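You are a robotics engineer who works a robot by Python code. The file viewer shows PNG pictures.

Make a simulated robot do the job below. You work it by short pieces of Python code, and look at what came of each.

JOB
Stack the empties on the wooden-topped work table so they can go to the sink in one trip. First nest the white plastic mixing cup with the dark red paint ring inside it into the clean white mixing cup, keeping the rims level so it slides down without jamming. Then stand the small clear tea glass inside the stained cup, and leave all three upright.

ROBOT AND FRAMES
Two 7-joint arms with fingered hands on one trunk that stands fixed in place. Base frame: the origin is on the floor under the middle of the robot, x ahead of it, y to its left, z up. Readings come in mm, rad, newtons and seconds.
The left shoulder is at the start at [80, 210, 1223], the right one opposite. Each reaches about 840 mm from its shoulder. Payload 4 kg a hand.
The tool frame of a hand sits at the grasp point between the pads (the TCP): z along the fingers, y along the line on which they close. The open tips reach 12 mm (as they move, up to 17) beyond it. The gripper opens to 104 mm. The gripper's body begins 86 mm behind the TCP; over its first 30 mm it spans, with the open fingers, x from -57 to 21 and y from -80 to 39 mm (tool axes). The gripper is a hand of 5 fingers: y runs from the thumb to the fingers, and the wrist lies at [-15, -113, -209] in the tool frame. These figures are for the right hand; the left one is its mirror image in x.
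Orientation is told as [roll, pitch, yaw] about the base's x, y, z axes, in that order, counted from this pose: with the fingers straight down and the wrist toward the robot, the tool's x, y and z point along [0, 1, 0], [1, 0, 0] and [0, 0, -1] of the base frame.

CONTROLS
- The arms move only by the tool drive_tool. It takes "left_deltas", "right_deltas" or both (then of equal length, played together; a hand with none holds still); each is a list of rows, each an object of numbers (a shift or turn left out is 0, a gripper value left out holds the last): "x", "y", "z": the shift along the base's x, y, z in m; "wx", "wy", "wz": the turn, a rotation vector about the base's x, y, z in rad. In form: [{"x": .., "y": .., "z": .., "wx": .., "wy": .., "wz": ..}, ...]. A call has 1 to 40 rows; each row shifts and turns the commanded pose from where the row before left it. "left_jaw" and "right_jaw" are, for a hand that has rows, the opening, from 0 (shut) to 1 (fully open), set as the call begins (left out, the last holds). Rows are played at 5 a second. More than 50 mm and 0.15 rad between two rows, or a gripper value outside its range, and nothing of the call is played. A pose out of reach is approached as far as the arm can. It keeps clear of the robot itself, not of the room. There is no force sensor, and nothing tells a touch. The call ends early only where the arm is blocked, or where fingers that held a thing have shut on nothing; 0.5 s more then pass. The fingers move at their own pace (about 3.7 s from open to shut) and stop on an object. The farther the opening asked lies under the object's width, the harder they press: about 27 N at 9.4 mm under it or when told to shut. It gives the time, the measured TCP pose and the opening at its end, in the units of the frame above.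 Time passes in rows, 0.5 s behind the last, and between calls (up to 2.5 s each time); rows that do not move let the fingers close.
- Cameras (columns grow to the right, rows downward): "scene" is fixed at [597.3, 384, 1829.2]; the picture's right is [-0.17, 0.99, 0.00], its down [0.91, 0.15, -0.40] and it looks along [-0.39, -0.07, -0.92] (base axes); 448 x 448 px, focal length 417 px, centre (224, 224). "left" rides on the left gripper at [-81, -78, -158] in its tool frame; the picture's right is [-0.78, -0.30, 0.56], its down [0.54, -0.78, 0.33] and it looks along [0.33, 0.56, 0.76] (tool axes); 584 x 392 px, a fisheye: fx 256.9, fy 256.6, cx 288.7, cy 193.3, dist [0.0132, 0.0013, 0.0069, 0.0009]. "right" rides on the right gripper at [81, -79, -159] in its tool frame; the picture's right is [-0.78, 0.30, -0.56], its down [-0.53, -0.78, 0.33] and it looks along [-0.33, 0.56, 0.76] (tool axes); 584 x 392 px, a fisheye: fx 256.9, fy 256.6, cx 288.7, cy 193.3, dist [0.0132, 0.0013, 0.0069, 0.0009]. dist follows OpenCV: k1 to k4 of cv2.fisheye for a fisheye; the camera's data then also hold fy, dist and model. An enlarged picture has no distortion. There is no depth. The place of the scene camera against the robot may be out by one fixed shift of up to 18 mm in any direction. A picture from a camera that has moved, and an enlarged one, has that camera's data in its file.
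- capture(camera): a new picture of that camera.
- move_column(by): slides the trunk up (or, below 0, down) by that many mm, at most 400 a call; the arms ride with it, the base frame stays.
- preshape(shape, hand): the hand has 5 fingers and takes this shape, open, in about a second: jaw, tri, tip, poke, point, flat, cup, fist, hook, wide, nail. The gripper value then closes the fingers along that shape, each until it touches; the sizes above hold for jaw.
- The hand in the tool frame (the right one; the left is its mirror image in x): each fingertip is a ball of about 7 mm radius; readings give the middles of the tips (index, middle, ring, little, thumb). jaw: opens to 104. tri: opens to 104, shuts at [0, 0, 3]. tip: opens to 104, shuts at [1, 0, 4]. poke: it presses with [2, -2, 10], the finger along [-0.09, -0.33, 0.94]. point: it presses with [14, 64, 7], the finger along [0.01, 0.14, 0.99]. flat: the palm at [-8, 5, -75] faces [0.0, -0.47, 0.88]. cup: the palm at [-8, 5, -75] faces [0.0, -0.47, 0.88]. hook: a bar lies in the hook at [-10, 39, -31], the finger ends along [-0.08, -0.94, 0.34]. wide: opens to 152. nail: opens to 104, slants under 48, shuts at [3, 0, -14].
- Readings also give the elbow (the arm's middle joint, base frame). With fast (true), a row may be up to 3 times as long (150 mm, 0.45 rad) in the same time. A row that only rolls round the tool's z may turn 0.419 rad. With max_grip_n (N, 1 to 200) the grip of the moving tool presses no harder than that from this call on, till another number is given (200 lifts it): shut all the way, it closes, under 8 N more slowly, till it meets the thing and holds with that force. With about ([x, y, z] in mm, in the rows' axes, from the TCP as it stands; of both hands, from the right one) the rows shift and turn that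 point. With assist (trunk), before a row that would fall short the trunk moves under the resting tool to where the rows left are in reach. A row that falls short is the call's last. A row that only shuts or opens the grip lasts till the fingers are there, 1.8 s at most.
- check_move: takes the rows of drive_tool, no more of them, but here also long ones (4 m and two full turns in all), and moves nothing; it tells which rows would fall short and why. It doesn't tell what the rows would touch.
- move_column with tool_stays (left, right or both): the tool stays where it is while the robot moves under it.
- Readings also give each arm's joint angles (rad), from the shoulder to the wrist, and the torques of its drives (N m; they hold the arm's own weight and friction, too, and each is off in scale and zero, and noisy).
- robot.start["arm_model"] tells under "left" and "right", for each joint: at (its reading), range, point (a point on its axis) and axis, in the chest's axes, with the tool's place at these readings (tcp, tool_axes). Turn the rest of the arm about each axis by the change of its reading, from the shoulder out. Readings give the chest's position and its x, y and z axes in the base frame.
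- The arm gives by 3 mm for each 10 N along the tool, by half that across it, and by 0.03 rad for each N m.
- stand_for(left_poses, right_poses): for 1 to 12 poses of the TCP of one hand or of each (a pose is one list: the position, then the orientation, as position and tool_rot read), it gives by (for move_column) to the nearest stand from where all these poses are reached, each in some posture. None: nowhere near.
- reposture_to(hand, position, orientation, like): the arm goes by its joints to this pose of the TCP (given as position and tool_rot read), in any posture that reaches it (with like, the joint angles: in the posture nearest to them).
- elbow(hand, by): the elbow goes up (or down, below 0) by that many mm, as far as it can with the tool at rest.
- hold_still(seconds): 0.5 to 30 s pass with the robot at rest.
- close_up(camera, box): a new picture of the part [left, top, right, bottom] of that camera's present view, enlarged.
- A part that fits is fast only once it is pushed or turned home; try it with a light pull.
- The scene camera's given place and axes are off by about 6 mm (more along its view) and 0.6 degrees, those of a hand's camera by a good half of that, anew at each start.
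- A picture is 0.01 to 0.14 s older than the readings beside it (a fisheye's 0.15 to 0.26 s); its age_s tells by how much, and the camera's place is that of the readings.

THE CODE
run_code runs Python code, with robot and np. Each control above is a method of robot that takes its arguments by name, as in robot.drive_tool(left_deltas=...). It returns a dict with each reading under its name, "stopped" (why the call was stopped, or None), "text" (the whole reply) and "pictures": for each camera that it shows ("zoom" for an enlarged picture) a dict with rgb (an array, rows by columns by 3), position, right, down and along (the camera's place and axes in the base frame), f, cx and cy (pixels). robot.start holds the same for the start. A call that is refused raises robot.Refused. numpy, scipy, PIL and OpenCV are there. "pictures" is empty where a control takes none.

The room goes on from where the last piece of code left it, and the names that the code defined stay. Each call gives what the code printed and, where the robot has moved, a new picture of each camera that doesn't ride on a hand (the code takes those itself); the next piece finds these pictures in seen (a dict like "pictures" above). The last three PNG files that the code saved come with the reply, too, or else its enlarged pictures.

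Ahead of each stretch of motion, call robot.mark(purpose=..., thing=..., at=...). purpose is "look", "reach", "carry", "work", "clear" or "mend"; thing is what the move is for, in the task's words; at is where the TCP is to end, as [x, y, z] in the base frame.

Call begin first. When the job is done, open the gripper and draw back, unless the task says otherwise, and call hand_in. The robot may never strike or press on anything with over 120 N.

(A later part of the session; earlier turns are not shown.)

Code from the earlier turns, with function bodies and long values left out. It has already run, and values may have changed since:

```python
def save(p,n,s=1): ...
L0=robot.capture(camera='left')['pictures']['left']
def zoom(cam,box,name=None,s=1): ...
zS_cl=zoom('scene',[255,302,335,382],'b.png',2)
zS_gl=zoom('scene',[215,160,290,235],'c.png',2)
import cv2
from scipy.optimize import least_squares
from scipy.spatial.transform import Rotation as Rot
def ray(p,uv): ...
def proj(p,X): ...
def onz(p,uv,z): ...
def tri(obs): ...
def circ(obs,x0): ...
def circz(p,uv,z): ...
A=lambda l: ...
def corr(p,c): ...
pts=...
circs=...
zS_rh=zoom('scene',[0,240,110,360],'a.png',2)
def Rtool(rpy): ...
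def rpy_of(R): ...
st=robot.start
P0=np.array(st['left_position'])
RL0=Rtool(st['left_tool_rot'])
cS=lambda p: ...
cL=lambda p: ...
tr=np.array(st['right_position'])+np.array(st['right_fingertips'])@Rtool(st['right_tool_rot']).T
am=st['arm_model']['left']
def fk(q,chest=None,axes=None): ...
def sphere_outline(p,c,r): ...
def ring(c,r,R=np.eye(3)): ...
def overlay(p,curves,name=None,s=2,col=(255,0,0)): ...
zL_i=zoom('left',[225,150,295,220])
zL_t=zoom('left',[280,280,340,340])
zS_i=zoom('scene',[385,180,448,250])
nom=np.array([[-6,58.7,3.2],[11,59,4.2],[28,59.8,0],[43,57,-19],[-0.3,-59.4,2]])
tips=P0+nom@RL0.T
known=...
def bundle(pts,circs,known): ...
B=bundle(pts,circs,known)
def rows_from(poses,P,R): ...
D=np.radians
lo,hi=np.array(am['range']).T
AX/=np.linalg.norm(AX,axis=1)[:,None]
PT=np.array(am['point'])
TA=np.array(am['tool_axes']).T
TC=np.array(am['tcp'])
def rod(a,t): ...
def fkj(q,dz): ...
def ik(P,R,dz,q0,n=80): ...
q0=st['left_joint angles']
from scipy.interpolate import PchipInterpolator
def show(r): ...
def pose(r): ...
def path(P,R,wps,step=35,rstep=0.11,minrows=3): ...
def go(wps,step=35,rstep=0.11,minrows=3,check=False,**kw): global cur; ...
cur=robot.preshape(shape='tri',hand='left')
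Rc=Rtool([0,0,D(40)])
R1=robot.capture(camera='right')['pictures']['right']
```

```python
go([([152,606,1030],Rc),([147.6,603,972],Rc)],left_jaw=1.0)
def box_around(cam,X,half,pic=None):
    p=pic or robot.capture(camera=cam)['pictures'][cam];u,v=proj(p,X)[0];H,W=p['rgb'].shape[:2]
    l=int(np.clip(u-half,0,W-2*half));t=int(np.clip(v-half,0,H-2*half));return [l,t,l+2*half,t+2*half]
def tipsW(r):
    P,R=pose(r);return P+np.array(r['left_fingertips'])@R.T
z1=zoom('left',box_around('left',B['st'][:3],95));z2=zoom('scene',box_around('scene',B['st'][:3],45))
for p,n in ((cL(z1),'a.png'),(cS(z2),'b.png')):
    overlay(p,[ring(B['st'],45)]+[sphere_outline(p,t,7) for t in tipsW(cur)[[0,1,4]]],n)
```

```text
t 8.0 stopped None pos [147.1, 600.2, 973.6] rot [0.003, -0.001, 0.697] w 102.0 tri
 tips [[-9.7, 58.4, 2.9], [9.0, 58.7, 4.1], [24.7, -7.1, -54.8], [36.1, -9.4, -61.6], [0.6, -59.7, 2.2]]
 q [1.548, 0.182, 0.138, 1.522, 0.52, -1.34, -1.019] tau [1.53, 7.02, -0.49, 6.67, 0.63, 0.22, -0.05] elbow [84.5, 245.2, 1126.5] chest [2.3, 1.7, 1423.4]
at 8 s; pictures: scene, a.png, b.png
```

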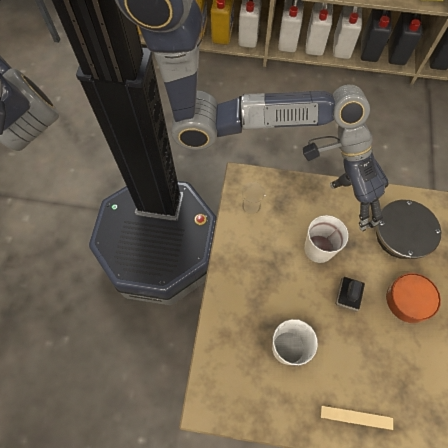

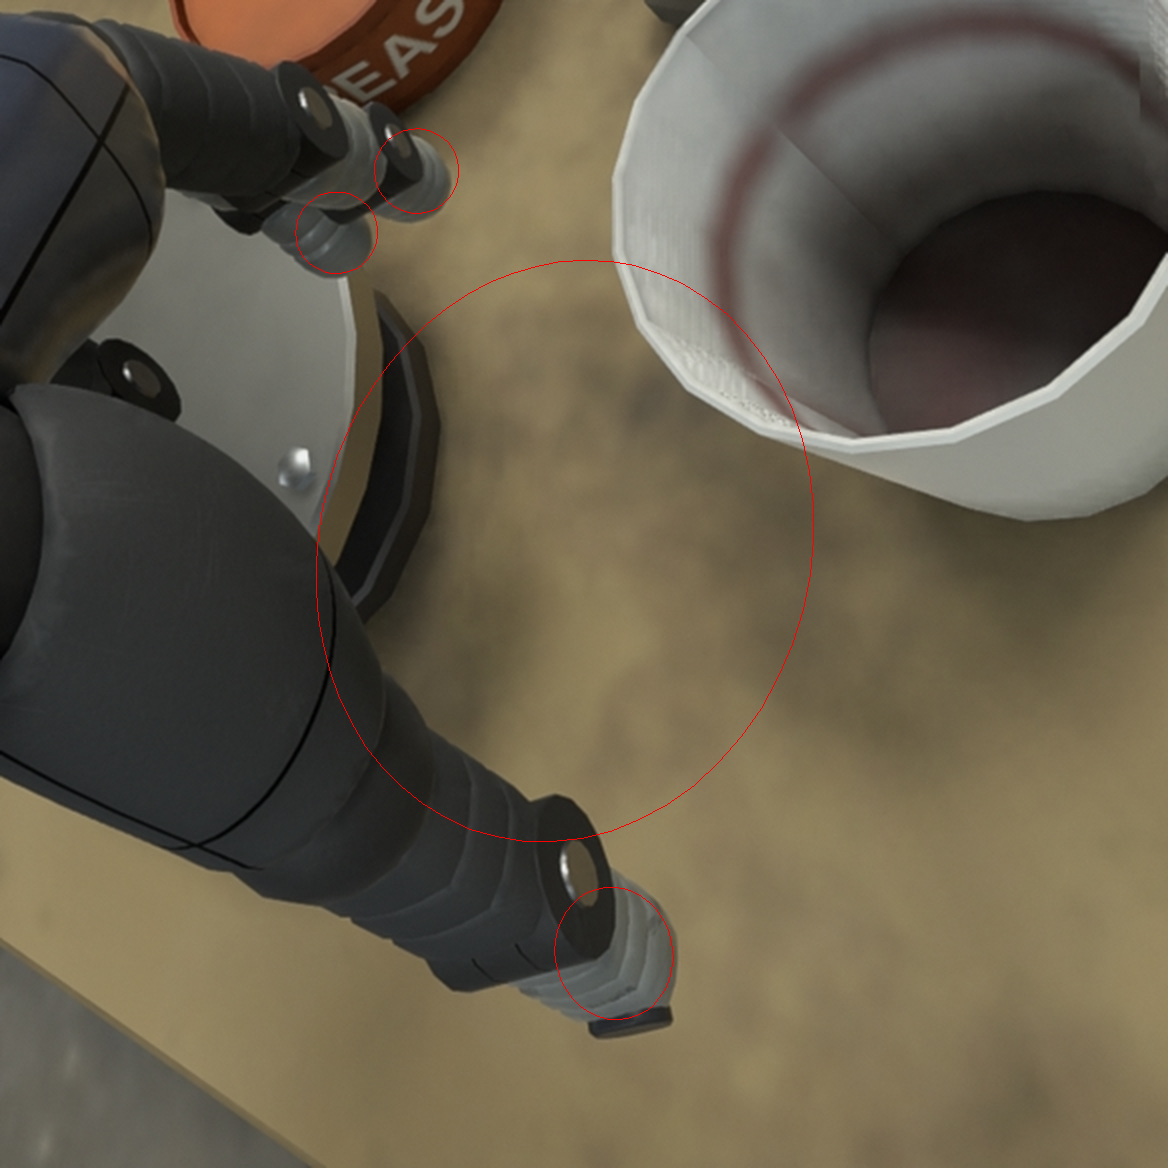

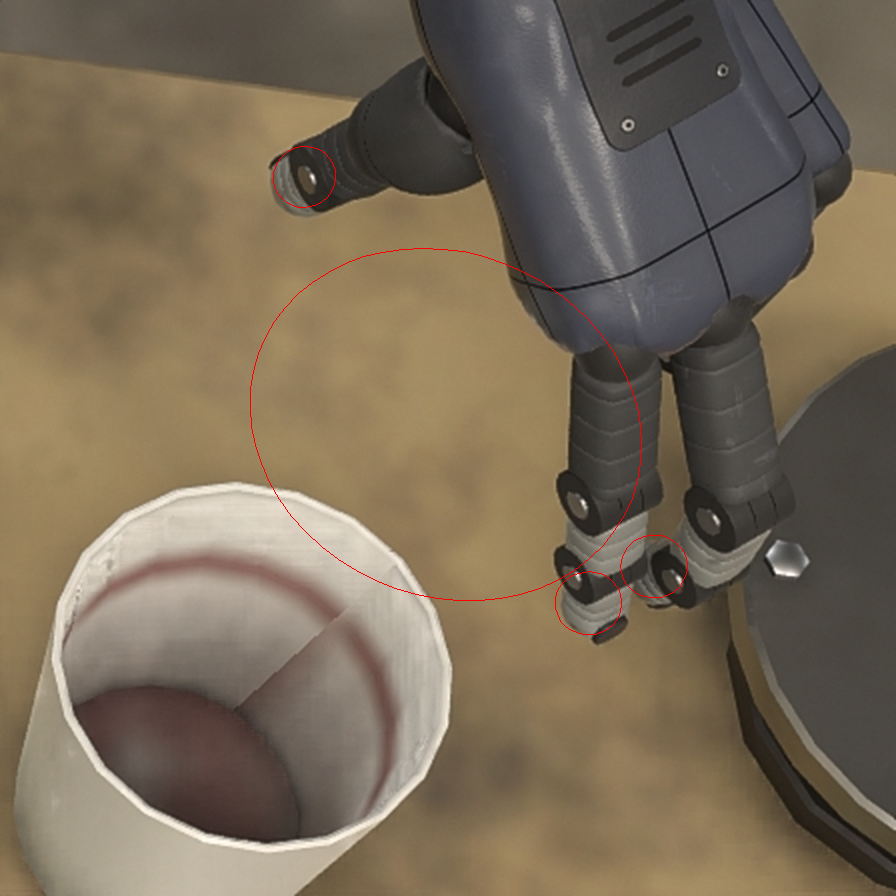

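```python
G=np.array([215,566,950.])
z1=zoom('left',box_around('left',G,75),'a.png',2);z2=zoom('scene',box_around('scene',G,40),'b.png',2)
L1=robot.capture(camera='left')['pictures']['left'];save(L1,'l.png',2)
for n,b,z in (('cl',[255,302,335,382],zS_cl),('gl',[215,160,290,235],zS_gl)):
    p=zoom('scene',b);g=lambda p:cv2.cvtColor(p['rgb'].astype(np.uint8),cv2.COLOR_RGB2GRAY).astype(np.float32)
    print(n,cv2.phaseCorrelate(g(p),g(z)),np.abs(g(p)-g(z)).mean())
print(robot.capture(camera='scene')['text'][:400])
```

```text
cl ((0.04900977052147937, 0.023808250793621255), 0.9656817537660952) 1.7126017
gl ((0.00037780907783258044, 0.005941160813705437), 0.9062072306315104) 2.1175213
taken
at 8 s; pictures: a.png, b.png, l.png
```

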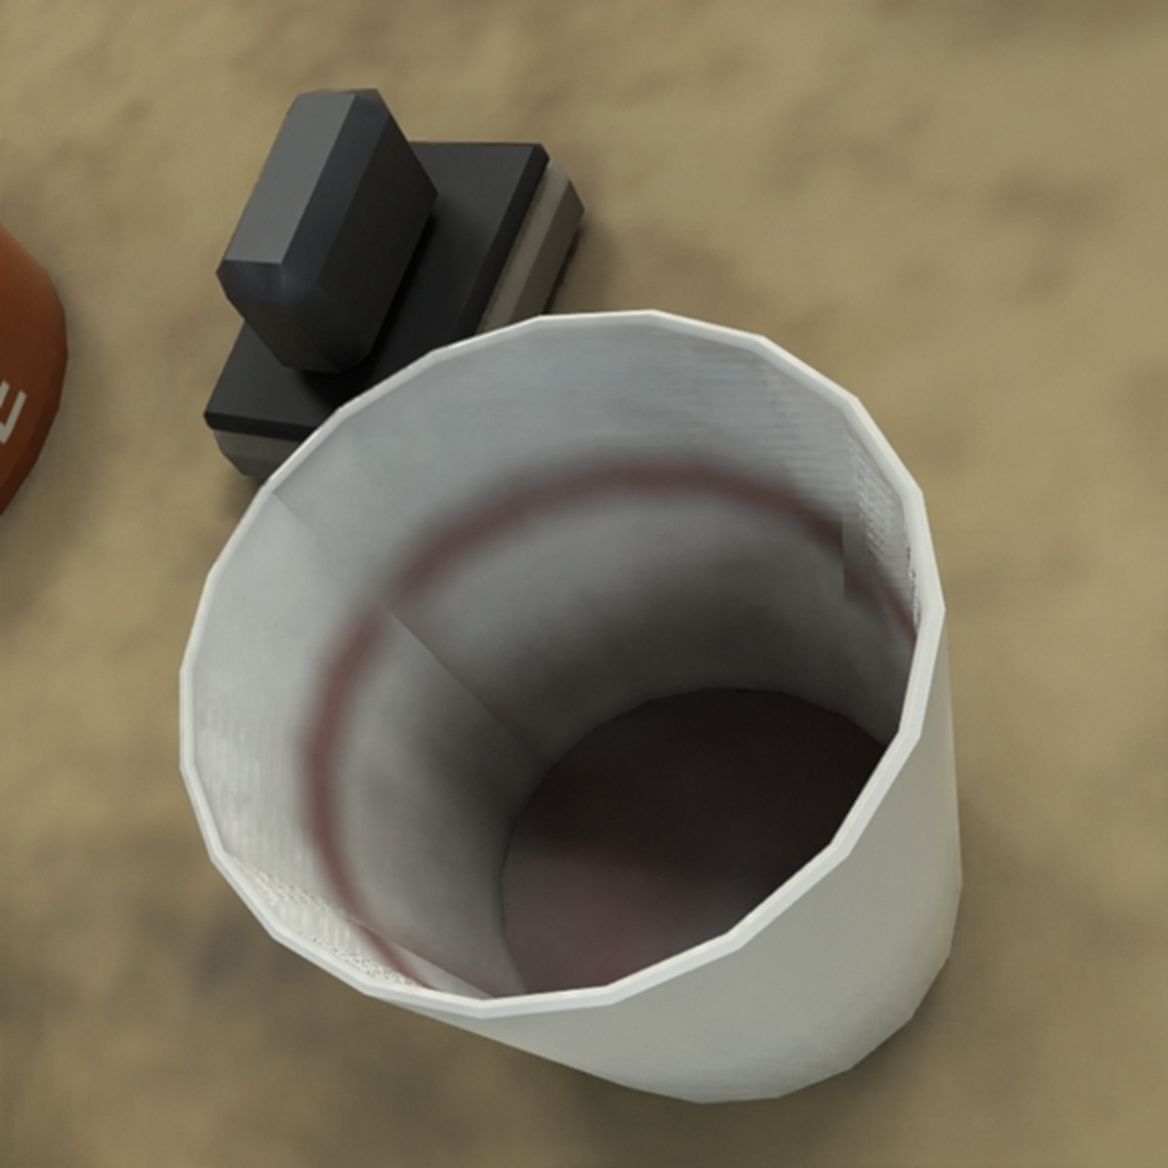

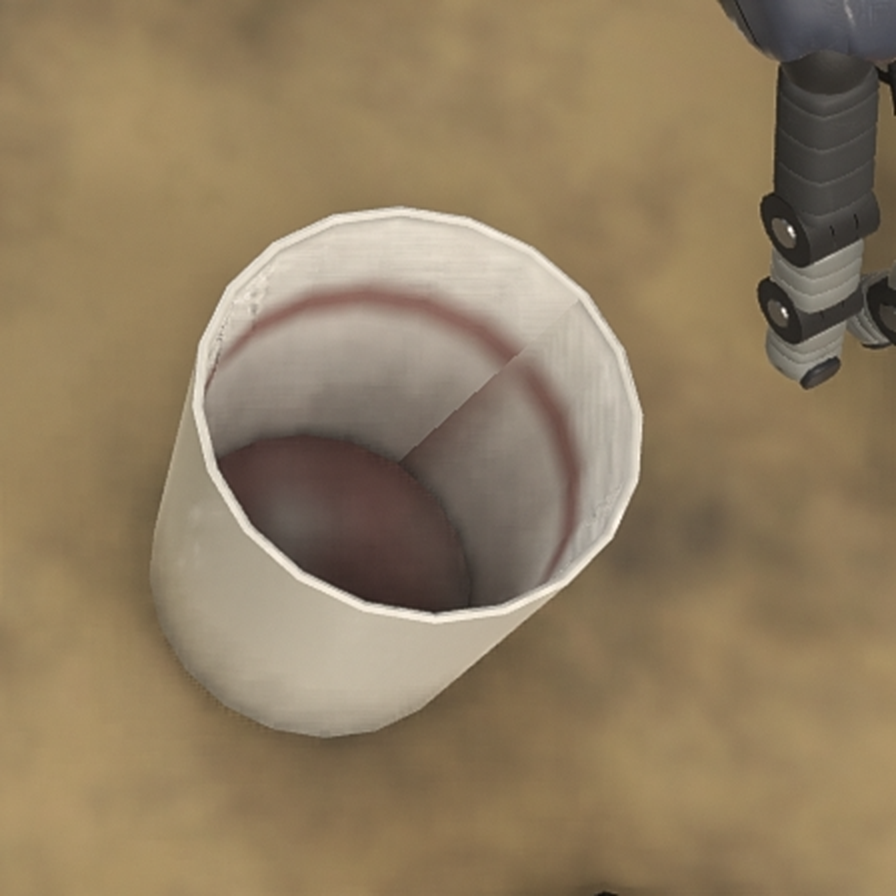

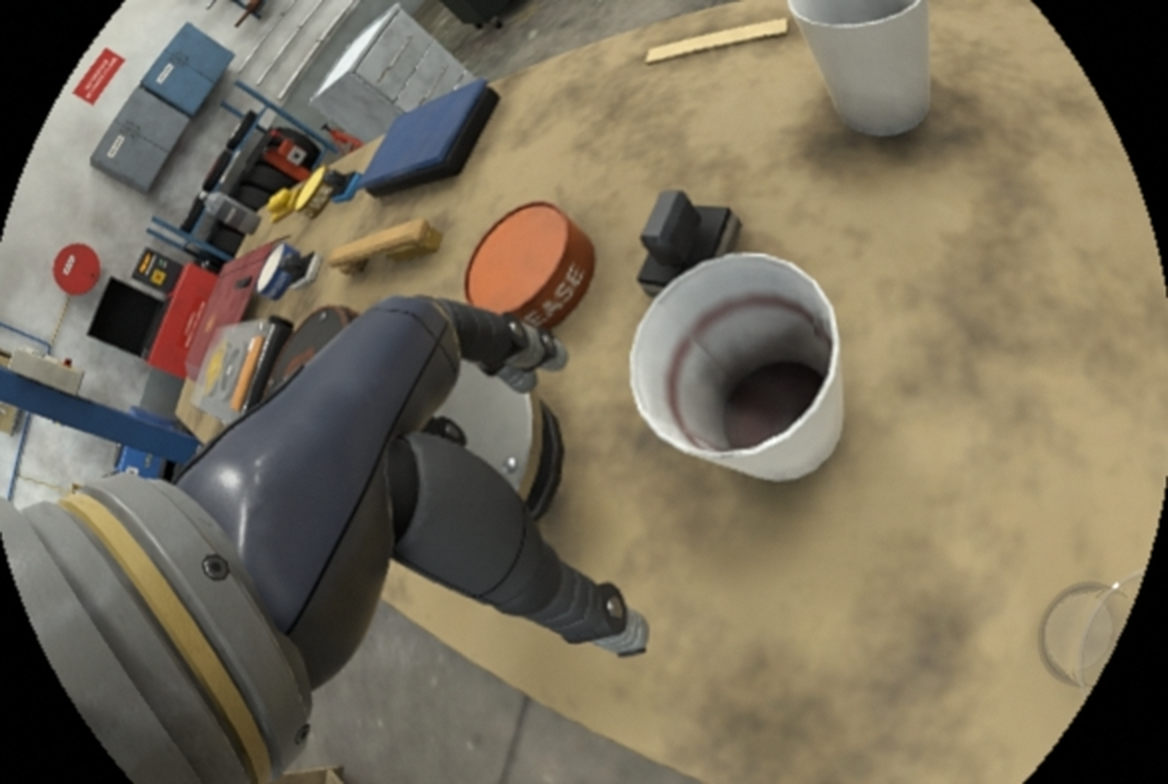

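```python
L_st2=A([(654,310),(762,336),(857,398),(922,493),(945,611),(920,738),(849,855),(741,948),(612,1005),(482,1019),(365,994),(273,938),(212,860),(181,768),(181,671),(208,575),(261,486),(337,408),(430,351),(538,316)])
S_st2=A([(400,206),(470,217),(534,247),(589,292),(626,351),(643,415),(639,479),(614,538),(569,585),(507,615),(437,624),(363,612),(295,580),(241,531),(206,471),(192,406),(198,343),(225,287),(271,243),(331,215)])
print(circ([(cS(z2),S_st2),(cL(z1),L_st2)],[215,560,950,45]))
for z in (948,949,950,951,952):print(z,circz(cS(z2),S_st2,z),circz(cL(z1),L_st2,z))
P,R=pose(cur);print('cam in tool',((z1['position']-P)@R).round(1))
print('bottom',circz(cL(z1),A([(962,887),(950,955),(912,1018),(850,1068),(778,1097),(700,1104),(627,1087)]),850))
```

```text
(array([214.1, 562.4, 947.9,  45.4]), np.float64(0.27))
948 (array([214.3, 562.1,  45.3]), np.float64(0.12)) (array([214. , 562.6,  45.5]), np.float64(0.14))
949 (array([214.7, 561.9,  45.3]), np.float64(0.12)) (array([213.5, 562.2,  45.3]), np.float64(0.14))
950 (array([215.2, 561.7,  45.2]), np.float64(0.12)) (array([213.1, 561.8,  45. ]), np.float64(0.14))
951 (array([215.6, 561.5,  45.2]), np.float64(0.12)) (array([212.7, 561.3,  44.8]), np.float64(0.13))
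952 (array([216.1, 561.3,  45.1]), np.float64(0.11)) (array([212.3, 560.9,  44.5]), np.float64(0.13))
cam in tool [ -80.3  -78.7 -157.4]
bottom (array([213.5, 562.1,  36.1]), np.float64(0.08))
at 8 s; pictures: none, as the robot has not moved
```

```python
robot.mark(purpose='reach',thing='stained mixing cup',at=[214,562,944])
ST=np.array([213.4,562,949.5])
go([([190,576,975],Rc),([213.6,562.2,968],Rc)],step=25)
z1=zoom('left',box_around('left',ST,95));z2=zoom('scene',box_around('scene',ST,42))
for p,n in ((cL(z1),'a.png'),(cS(z2),'b.png')):
    overlay(p,[ring(ST,45)]+[sphere_outline(p,t,7) for t in tipsW(cur)[[0,1,4]]],n)
```

```text
t 9.7 stopped None pos [213.3, 563.6, 968.4] rot [0.003, -0.001, 0.697] w 102.0 tri
 tips [[-9.7, 58.4, 2.9], [9.0, 58.7, 4.1], [24.7, -7.1, -54.8], [36.1, -9.4, -61.6], [0.6, -59.7, 2.2]]
 q [1.401, 0.054, 0.052, 1.635, 0.454, -1.218, -0.813] tau [1.37, 5.93, -0.79, 7.02, 0.44, 0.39, 0.04] elbow [79.7, 206.1, 1121.9] chest [2.4, 1.5, 1423.4]
at 10 s; pictures: scene, a.png, b.png
```

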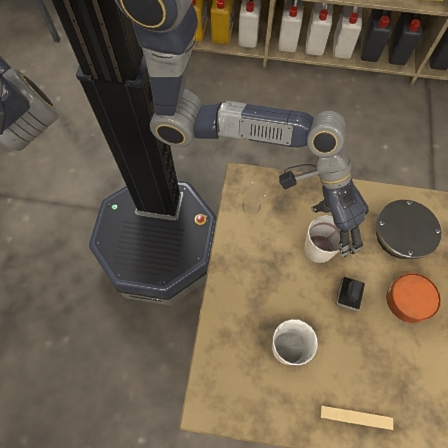

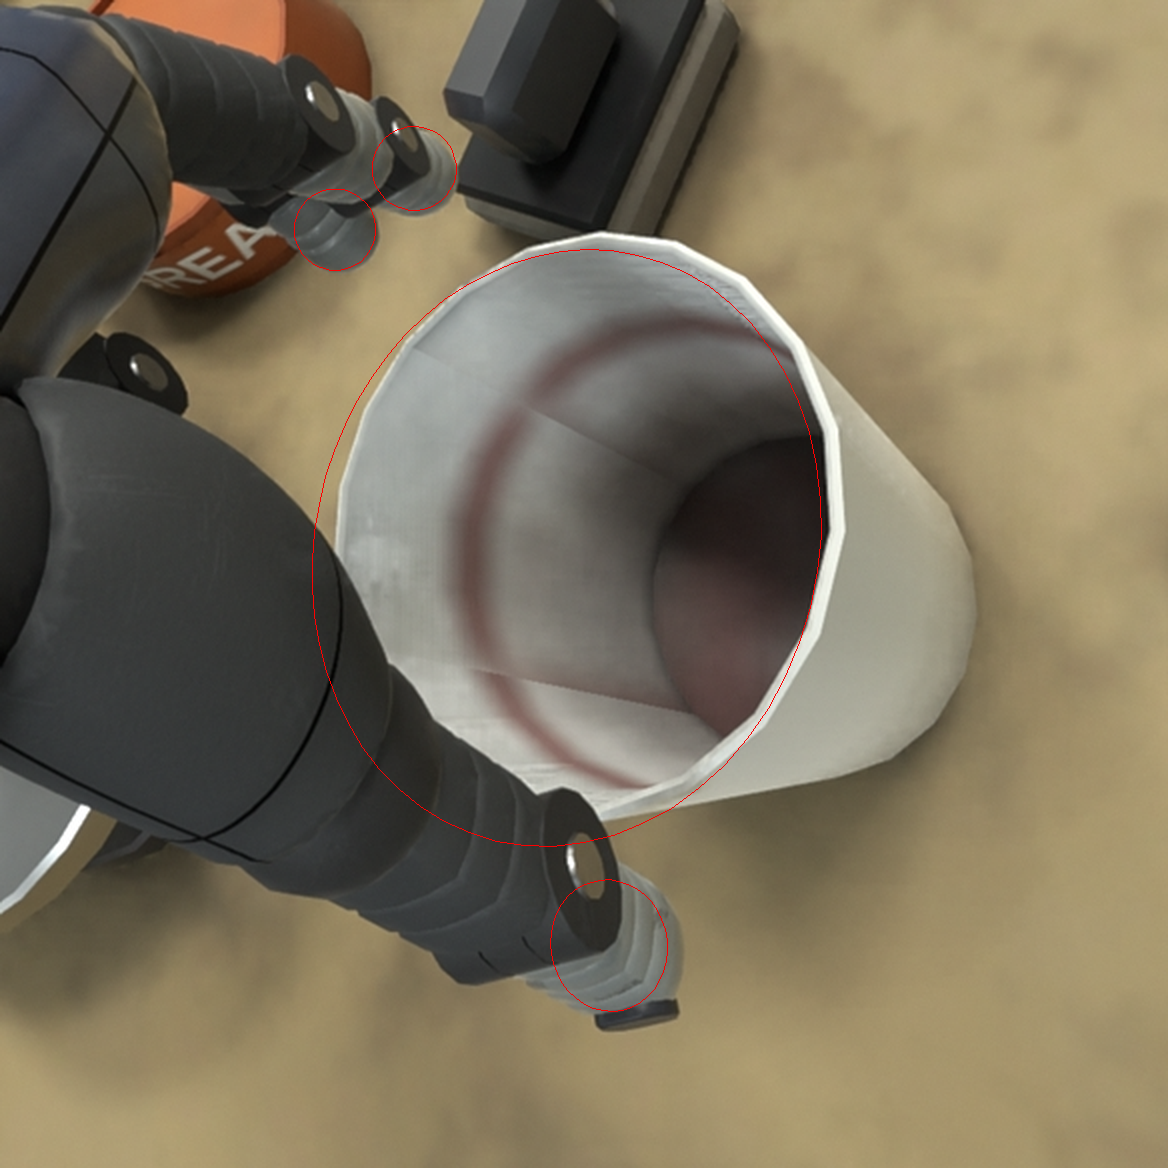

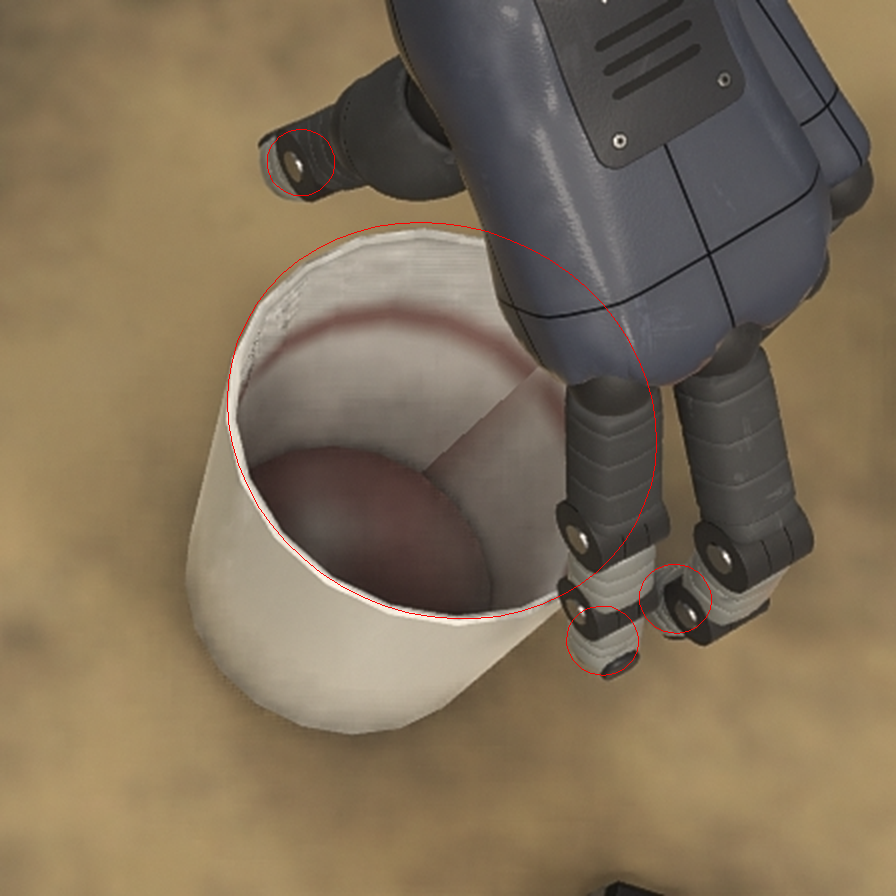

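```python
q=cL(L0);CT={'position':(q['position']-P0)@RL0,'right':q['right']@RL0,'down':q['down']@RL0,'along':q['along']@RL0}
print(CT)
def tL(p): return {**p,**CT}
def wL(p,P,R): return {**p,'position':P+R@CT['position'],'right':R@CT['right'],'down':R@CT['down'],'along':R@CT['along']}
def circr(p,uv,r,z0):
    def f(x): return np.linalg.norm(onz(p,uv,x[2])[:,:2]-x[:2],axis=1)-r
    s=least_squares(f,[*onz(p,uv,z0)[:,:2].mean(0),z0]);return s.x.round(1),np.std(s.fun).round(2)
uv=A([(603,231),(679,240),(748,277),(803,342),(838,428),(845,531),(821,637),(768,731),(694,793),(527,248),(457,289),(400,347),(360,417),(338,497)])
P,R=pose(cur)
print('tool',circr(tL(z1),uv,45.1,20),[ (z,circz(tL(z1),uv,z)) for z in (18,19,20)])
print('world',circr(wL(z1,P,R),uv,45.1,950),circr(cL(z1),uv,45.1,950))
print('cam in tool',((z1['position']-P)@R).round(1))
```

```text
{'position': array([ -84.04832748,  -79.35430031, -156.51313184]), 'right': array([-0.77945115, -0.29393846,  0.55319142]), 'down': array([ 0.53175959, -0.77734229,  0.33622766]), 'along': array([0.33107259, 0.55623081, 0.76227036])}
tool (array([-5.1,  0.6, 19.6]), np.float64(0.22)) [(18, (array([-5.8, -0.1, 44.7]), np.float64(0.22))), (19, (array([-5.4,  0.3, 44.9]), np.float64(0.22))), (20, (array([-4.9,  0.8, 45.2]), np.float64(0.22)))]
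world (array([216.9, 560. , 949. ]), np.float64(0.2)) (array([216.9, 559.3, 948.9]), np.float64(0.2))
cam in tool [ -82.1  -79.1 -157.7]
at 10 s; pictures: none, as the robot has not moved
```

```python
z1o=z1
r=robot.capture(camera='left');print({k:v for k,v in r.items() if k!='pictures'})
z1=zoom('left',box_around('left',ST,95));z2=zoom('scene',box_around('scene',ST,42))
print(z1o['cx'],z1o['cy'],z1['cx'],z1['cy'],z1['position'],z1o['position'])
overlay(tL(z1),[ring([-5.1,.6,19.6],45)]+[sphere_outline(tL(z1),t,7) for t in np.array(cur['left_fingertips'])[[0,1,4]]],'a.png')
save(z2,'b.png',2)
```

```text
{'stopped': None, 'text': 'taken', 'taken': ''}
239.9 126.3 239.9 126.3 [ 205.5  449.4 1125.8] [ 205.5  449.4 1125.8]
at 10 s; pictures: a.png, b.png
```

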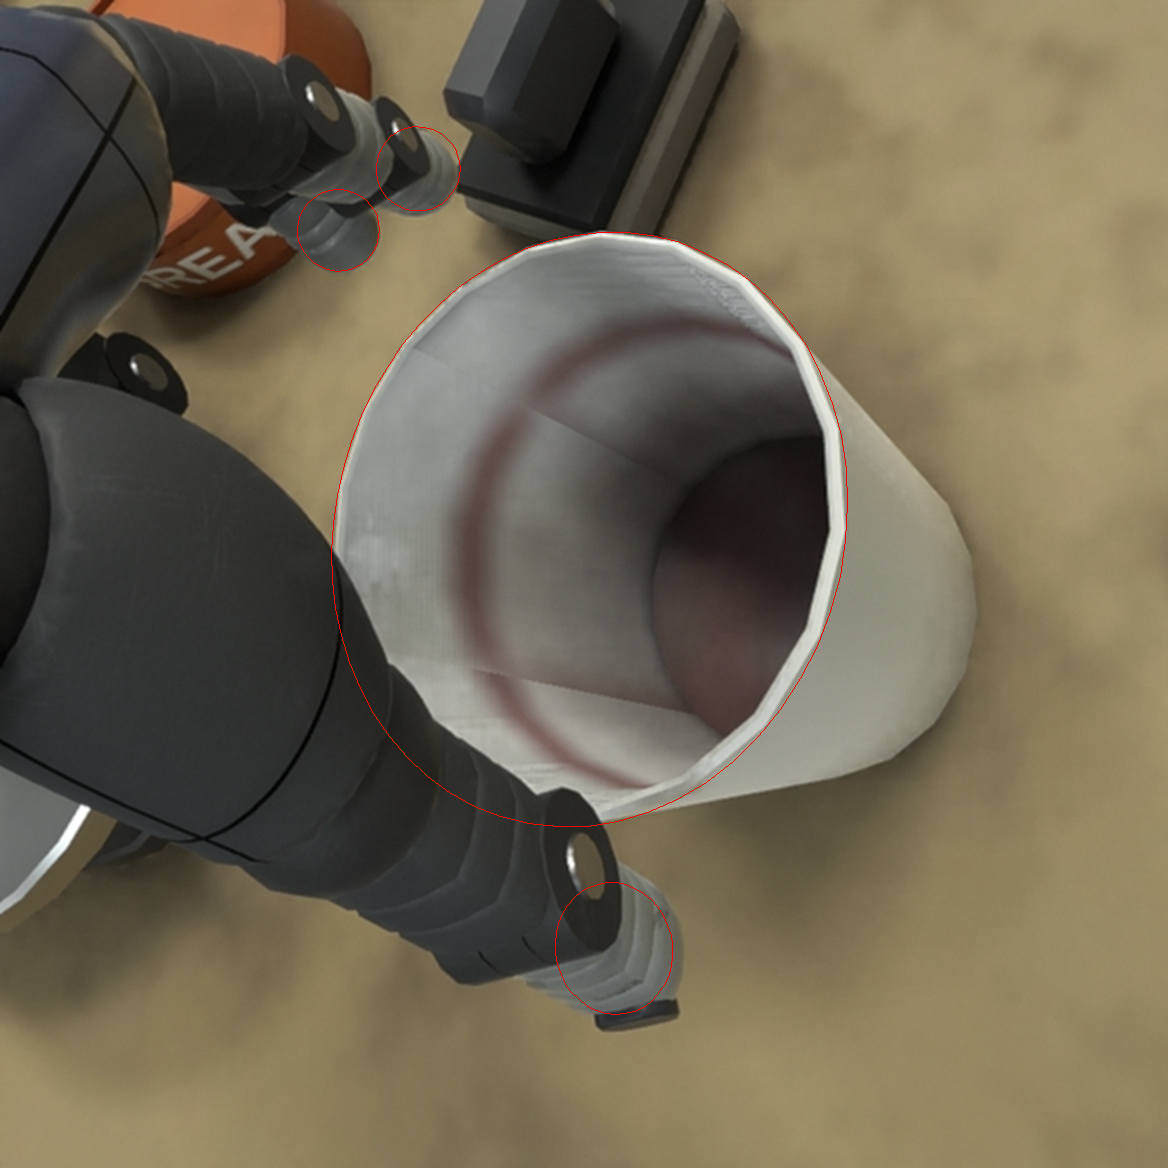

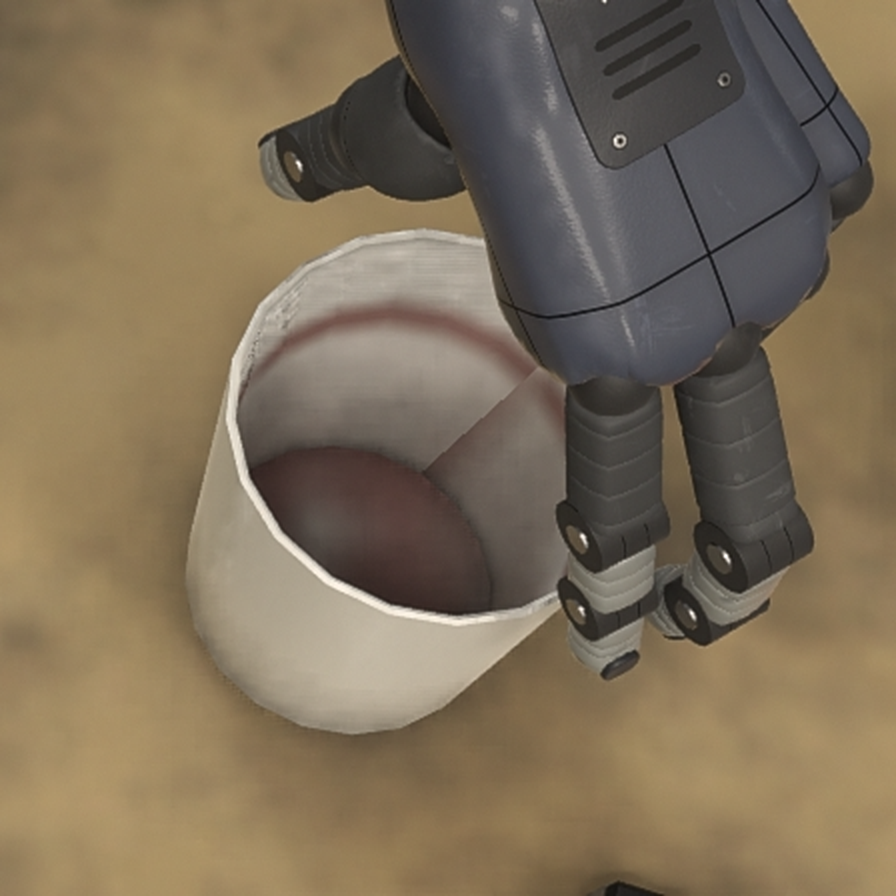

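```python
P,R=pose(cur)
for n,a,b in [('pip',(579,541),(320,100)),('dip',(576,612),(405,133)),('thip',(292,166),(586,866)),('v1',(420,229),(0,0)),('seamfloor',(426,472),(697,715))]:
    if b==(0,0): continue
    X,e=tri([(cS(z2),A(a)),(wL(z1,P,R),A(b))]);print(n,X.round(1),((X-P)@R).round(1),np.round(e,1))
Sv=A([(420,229),(359,238),(303,263),(259,303),(234,355),(226,414),(238,476),(272,533),(323,580),(386,613),(456,625),(523,617)])
print(circr(cS(z2),Sv,45.1,950),circz(cS(z2),Sv,949))
print(onz(cS(z2),Sv,949).round(1)[:,:2].tolist());print(onz(wL(z1,P,R),uv,949).round(1)[:,:2].tolist())
print('bottom',circz(wL(z1,P,R),A([(948,501),(971,553),(977,613),(967,671),(937,723),(891,759)]),850))
print(fk(cur['left_joint angles'],cur['chest position'],cur['chest axes'])[0])
```

```text
pip [ 259.3  578.8 1004.5] [-17.8  45.1 -36.1] [0.2 0.2]
dip [264.7 584.6 980.4] [-16.8  52.9 -12. ] [0.2 0.2]
thip [178.8 520.5 987.4] [-10.8 -54.1 -19.1] [0.1 0.1]
seamfloor [186.6 577.6 852.3] [ 27.5 -11.6 116.1] [2. 2.]
(array([213. , 562.6, 945.1]), np.float64(0.14)) (array([214.7, 561.8,  44.9]), np.float64(0.14))
[[170.3, 555.0], [174.5, 542.2], [182.2, 530.7], [193.0, 522.1], [205.8, 517.8], [219.6, 517.1], [233.2, 520.7], [244.8, 528.6], [253.6, 539.9], [258.8, 553.2], [259.2, 567.7], [255.3, 581.3]]
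[[261.8, 565.8], [261.5, 551.6], [256.8, 538.5], [248.1, 527.6], [236.7, 519.8], [223.2, 515.7], [209.0, 515.8], [195.5, 520.0], [184.8, 528.1], [257.5, 579.7], [248.8, 591.9], [237.1, 600.5], [223.7, 604.7], [209.5, 604.2]]
bottom (array([217.5, 560.6,  36.3]), np.float64(0.15))
[212.36989204 561.06417295 969.91983153]
at 10 s; pictures: none, as the robot has not moved
```

```python
def mv(d,n,hold=1,**kw):
    global cur
    v=np.minimum(np.arange(1,n+1),np.arange(n,0,-1)).clip(max=3);v=v/v.sum()
    rows=[dict(x=d[0]*k/1000,y=d[1]*k/1000,z=d[2]*k/1000) for k in v]+[dict(x=0)]*hold
    cur=robot.drive_tool(left_deltas=rows,**kw);show(cur)
mv([1.2,-1.3,-25],4,hold=0)
cur=robot.drive_tool(left_deltas=[dict(x=0)]*2,left_jaw=0.7,max_grip_n=10);show(cur)
z1=zoom('left',box_around('left',ST,100),'a.png',2);z2=zoom('scene',box_around('scene',ST,42),'b.png',2)
```

```text
t 10.9 stopped None pos [212.8, 562.6, 941.7] rot [0.003, -0.001, 0.697] w 102.0 tri
 tips [[-9.7, 58.4, 2.9], [9.0, 58.7, 4.1], [24.7, -7.1, -54.8], [36.1, -9.4, -61.6], [0.6, -59.7, 2.2]]
 q [1.395, 0.035, 0.056, 1.566, 0.469, -1.138, -0.853] tau [1.27, 5.67, -0.78, 6.84, 0.55, 0.38, -0.01] elbow [78.1, 199.7, 1122.5] chest [2.4, 1.5, 1423.4]
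t 12.4 stopped None pos [212.8, 562.5, 941.7] rot [0.003, -0.001, 0.697] w 81.4 tri
 tips [[-9.0, 46.9, 4.0], [9.4, 46.9, 3.5], [23.9, -7.4, -62.5], [35.6, -7.8, -67.3], [-0.4, -49.0, 3.3]]
 q [1.395, 0.035, 0.056, 1.566, 0.469, -1.138, -0.852] tau [1.04, 6.0, -1.05, 7.31, 0.51, 0.37, -0.02] elbow [78.1, 199.7, 1122.5] chest [2.4, 1.6, 1423.4]
at 12 s; pictures: scene, a.png, b.png
```

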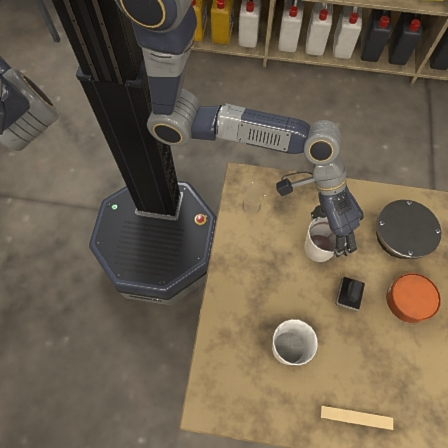

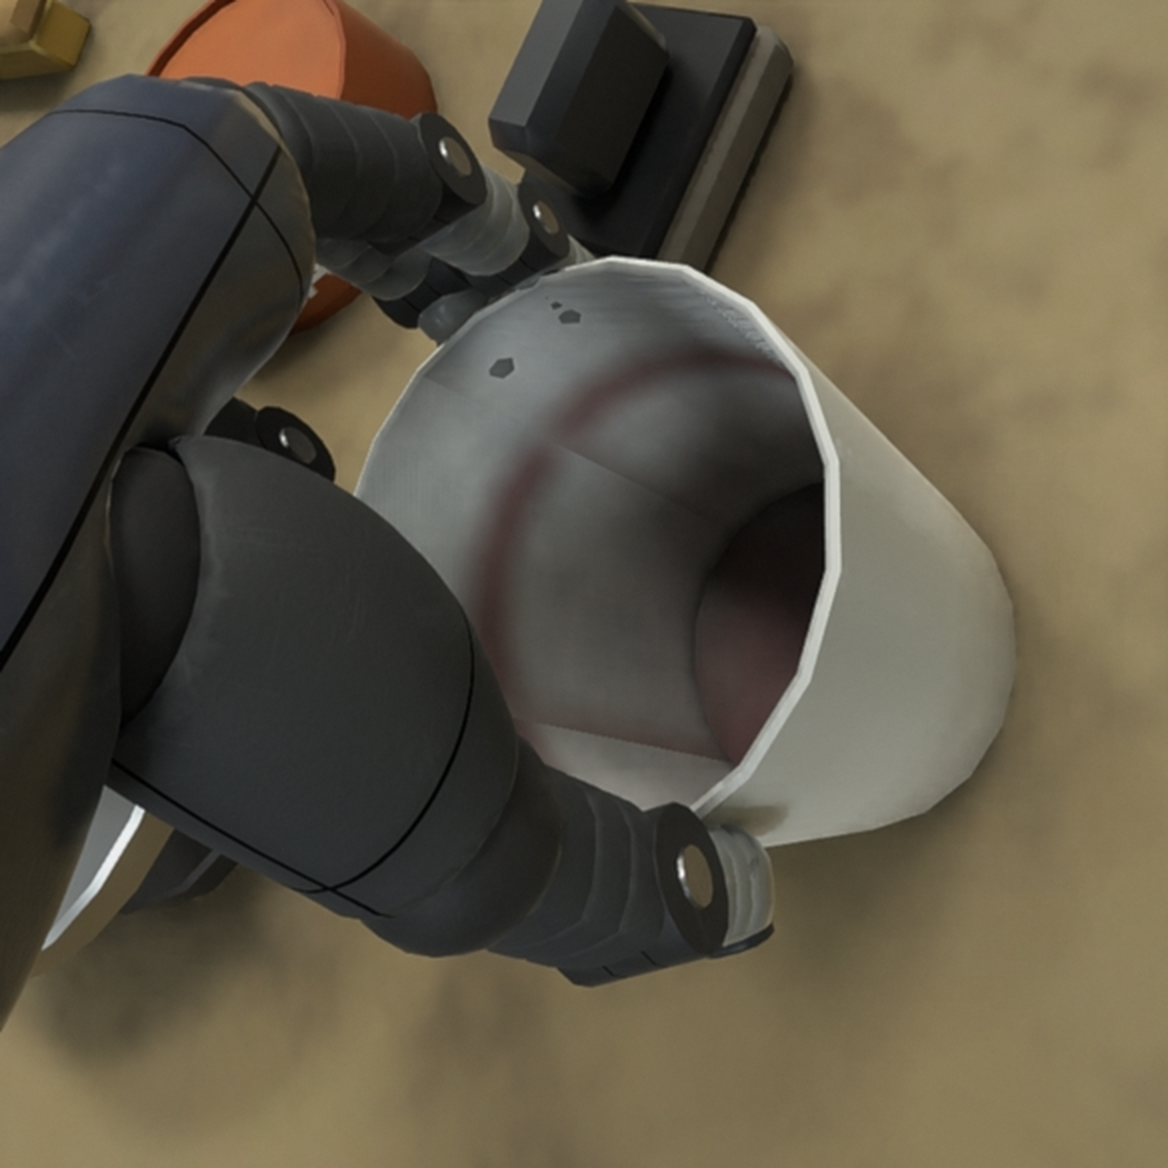

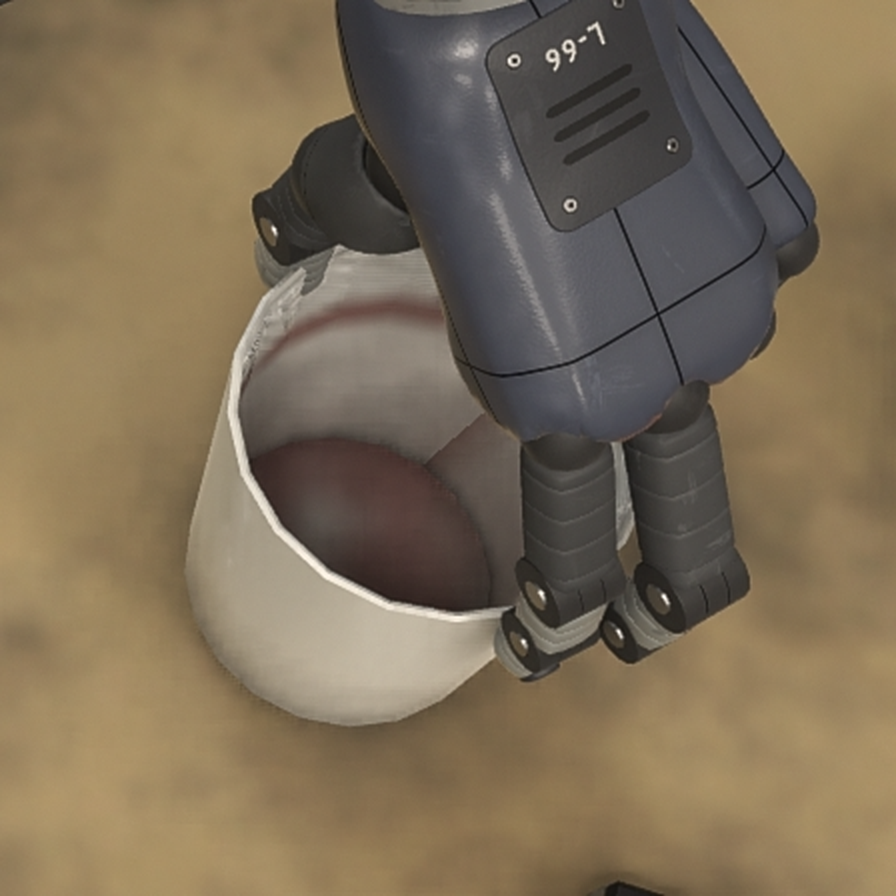

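```python
CL=np.array([461.5,509.4,949.5])
uv=A([(612,256),(690,266),(755,303),(808,368),(838,460),(840,572),(812,679),(752,779),(372,443),(415,372)])
print('tool',circr(tL(z1),uv,45.1,-7))
boxL=box_around('left',ST,100)
robot.mark(purpose='carry',thing='stained mixing cup',at=[461,509,965])
P,R=pose(cur)
def go(wps,step=35,rstep=0.11,minrows=3,check=False,hold=1,**kw):
    global cur
    P,R=pose(cur);ps=path(P,R,wps,step,rstep,minrows);rows=rows_from(ps,P,R)+[dict(x=0)]*hold
    c=robot.check_move(left_deltas=rows)['text']
    if check or 'would fall short' in c:
        print(len(rows),c);print(np.array([p for p,_ in ps]).round());return None
    cur=robot.drive_tool(left_deltas=rows,**kw);show(cur);return cur
go([(P+[1,0,40],R),([260,552,1050],R),([365,529,1078],R),([445,512,1070],R),([461,509.5,1054],R)],step=35)
z1=zoom('left',boxL,'a.png',2);z2=zoom('scene',box_around('scene',CL+[0,0,50],45),'b.png',2);z3=zoom('right',[0,140,80,220],'c.png',2)
```

```text
tool (array([ 1.3,  0.4, -6.9]), np.float64(0.12))
t 15.4 stopped None pos [460.8, 507.9, 1055.3] rot [-0.004, 0.005, 0.7] w 81.3 tri
 tips [[-9.0, 46.9, 4.0], [9.4, 46.9, 3.5], [25.2, -3.8, -65.8], [37.3, -6.2, -69.9], [-0.4, -49.0, 3.3]]
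 q [0.902, 0.403, -0.271, 1.555, 0.061, -1.299, 0.084] tau [0.94, 9.66, -0.47, 6.6, -0.15, 0.72, 0.04] elbow [138.1, 296.9, 1138.5] chest [3.7, 2.4, 1423.0]
at 15 s; pictures: scene, a.png, b.png, c.png
```

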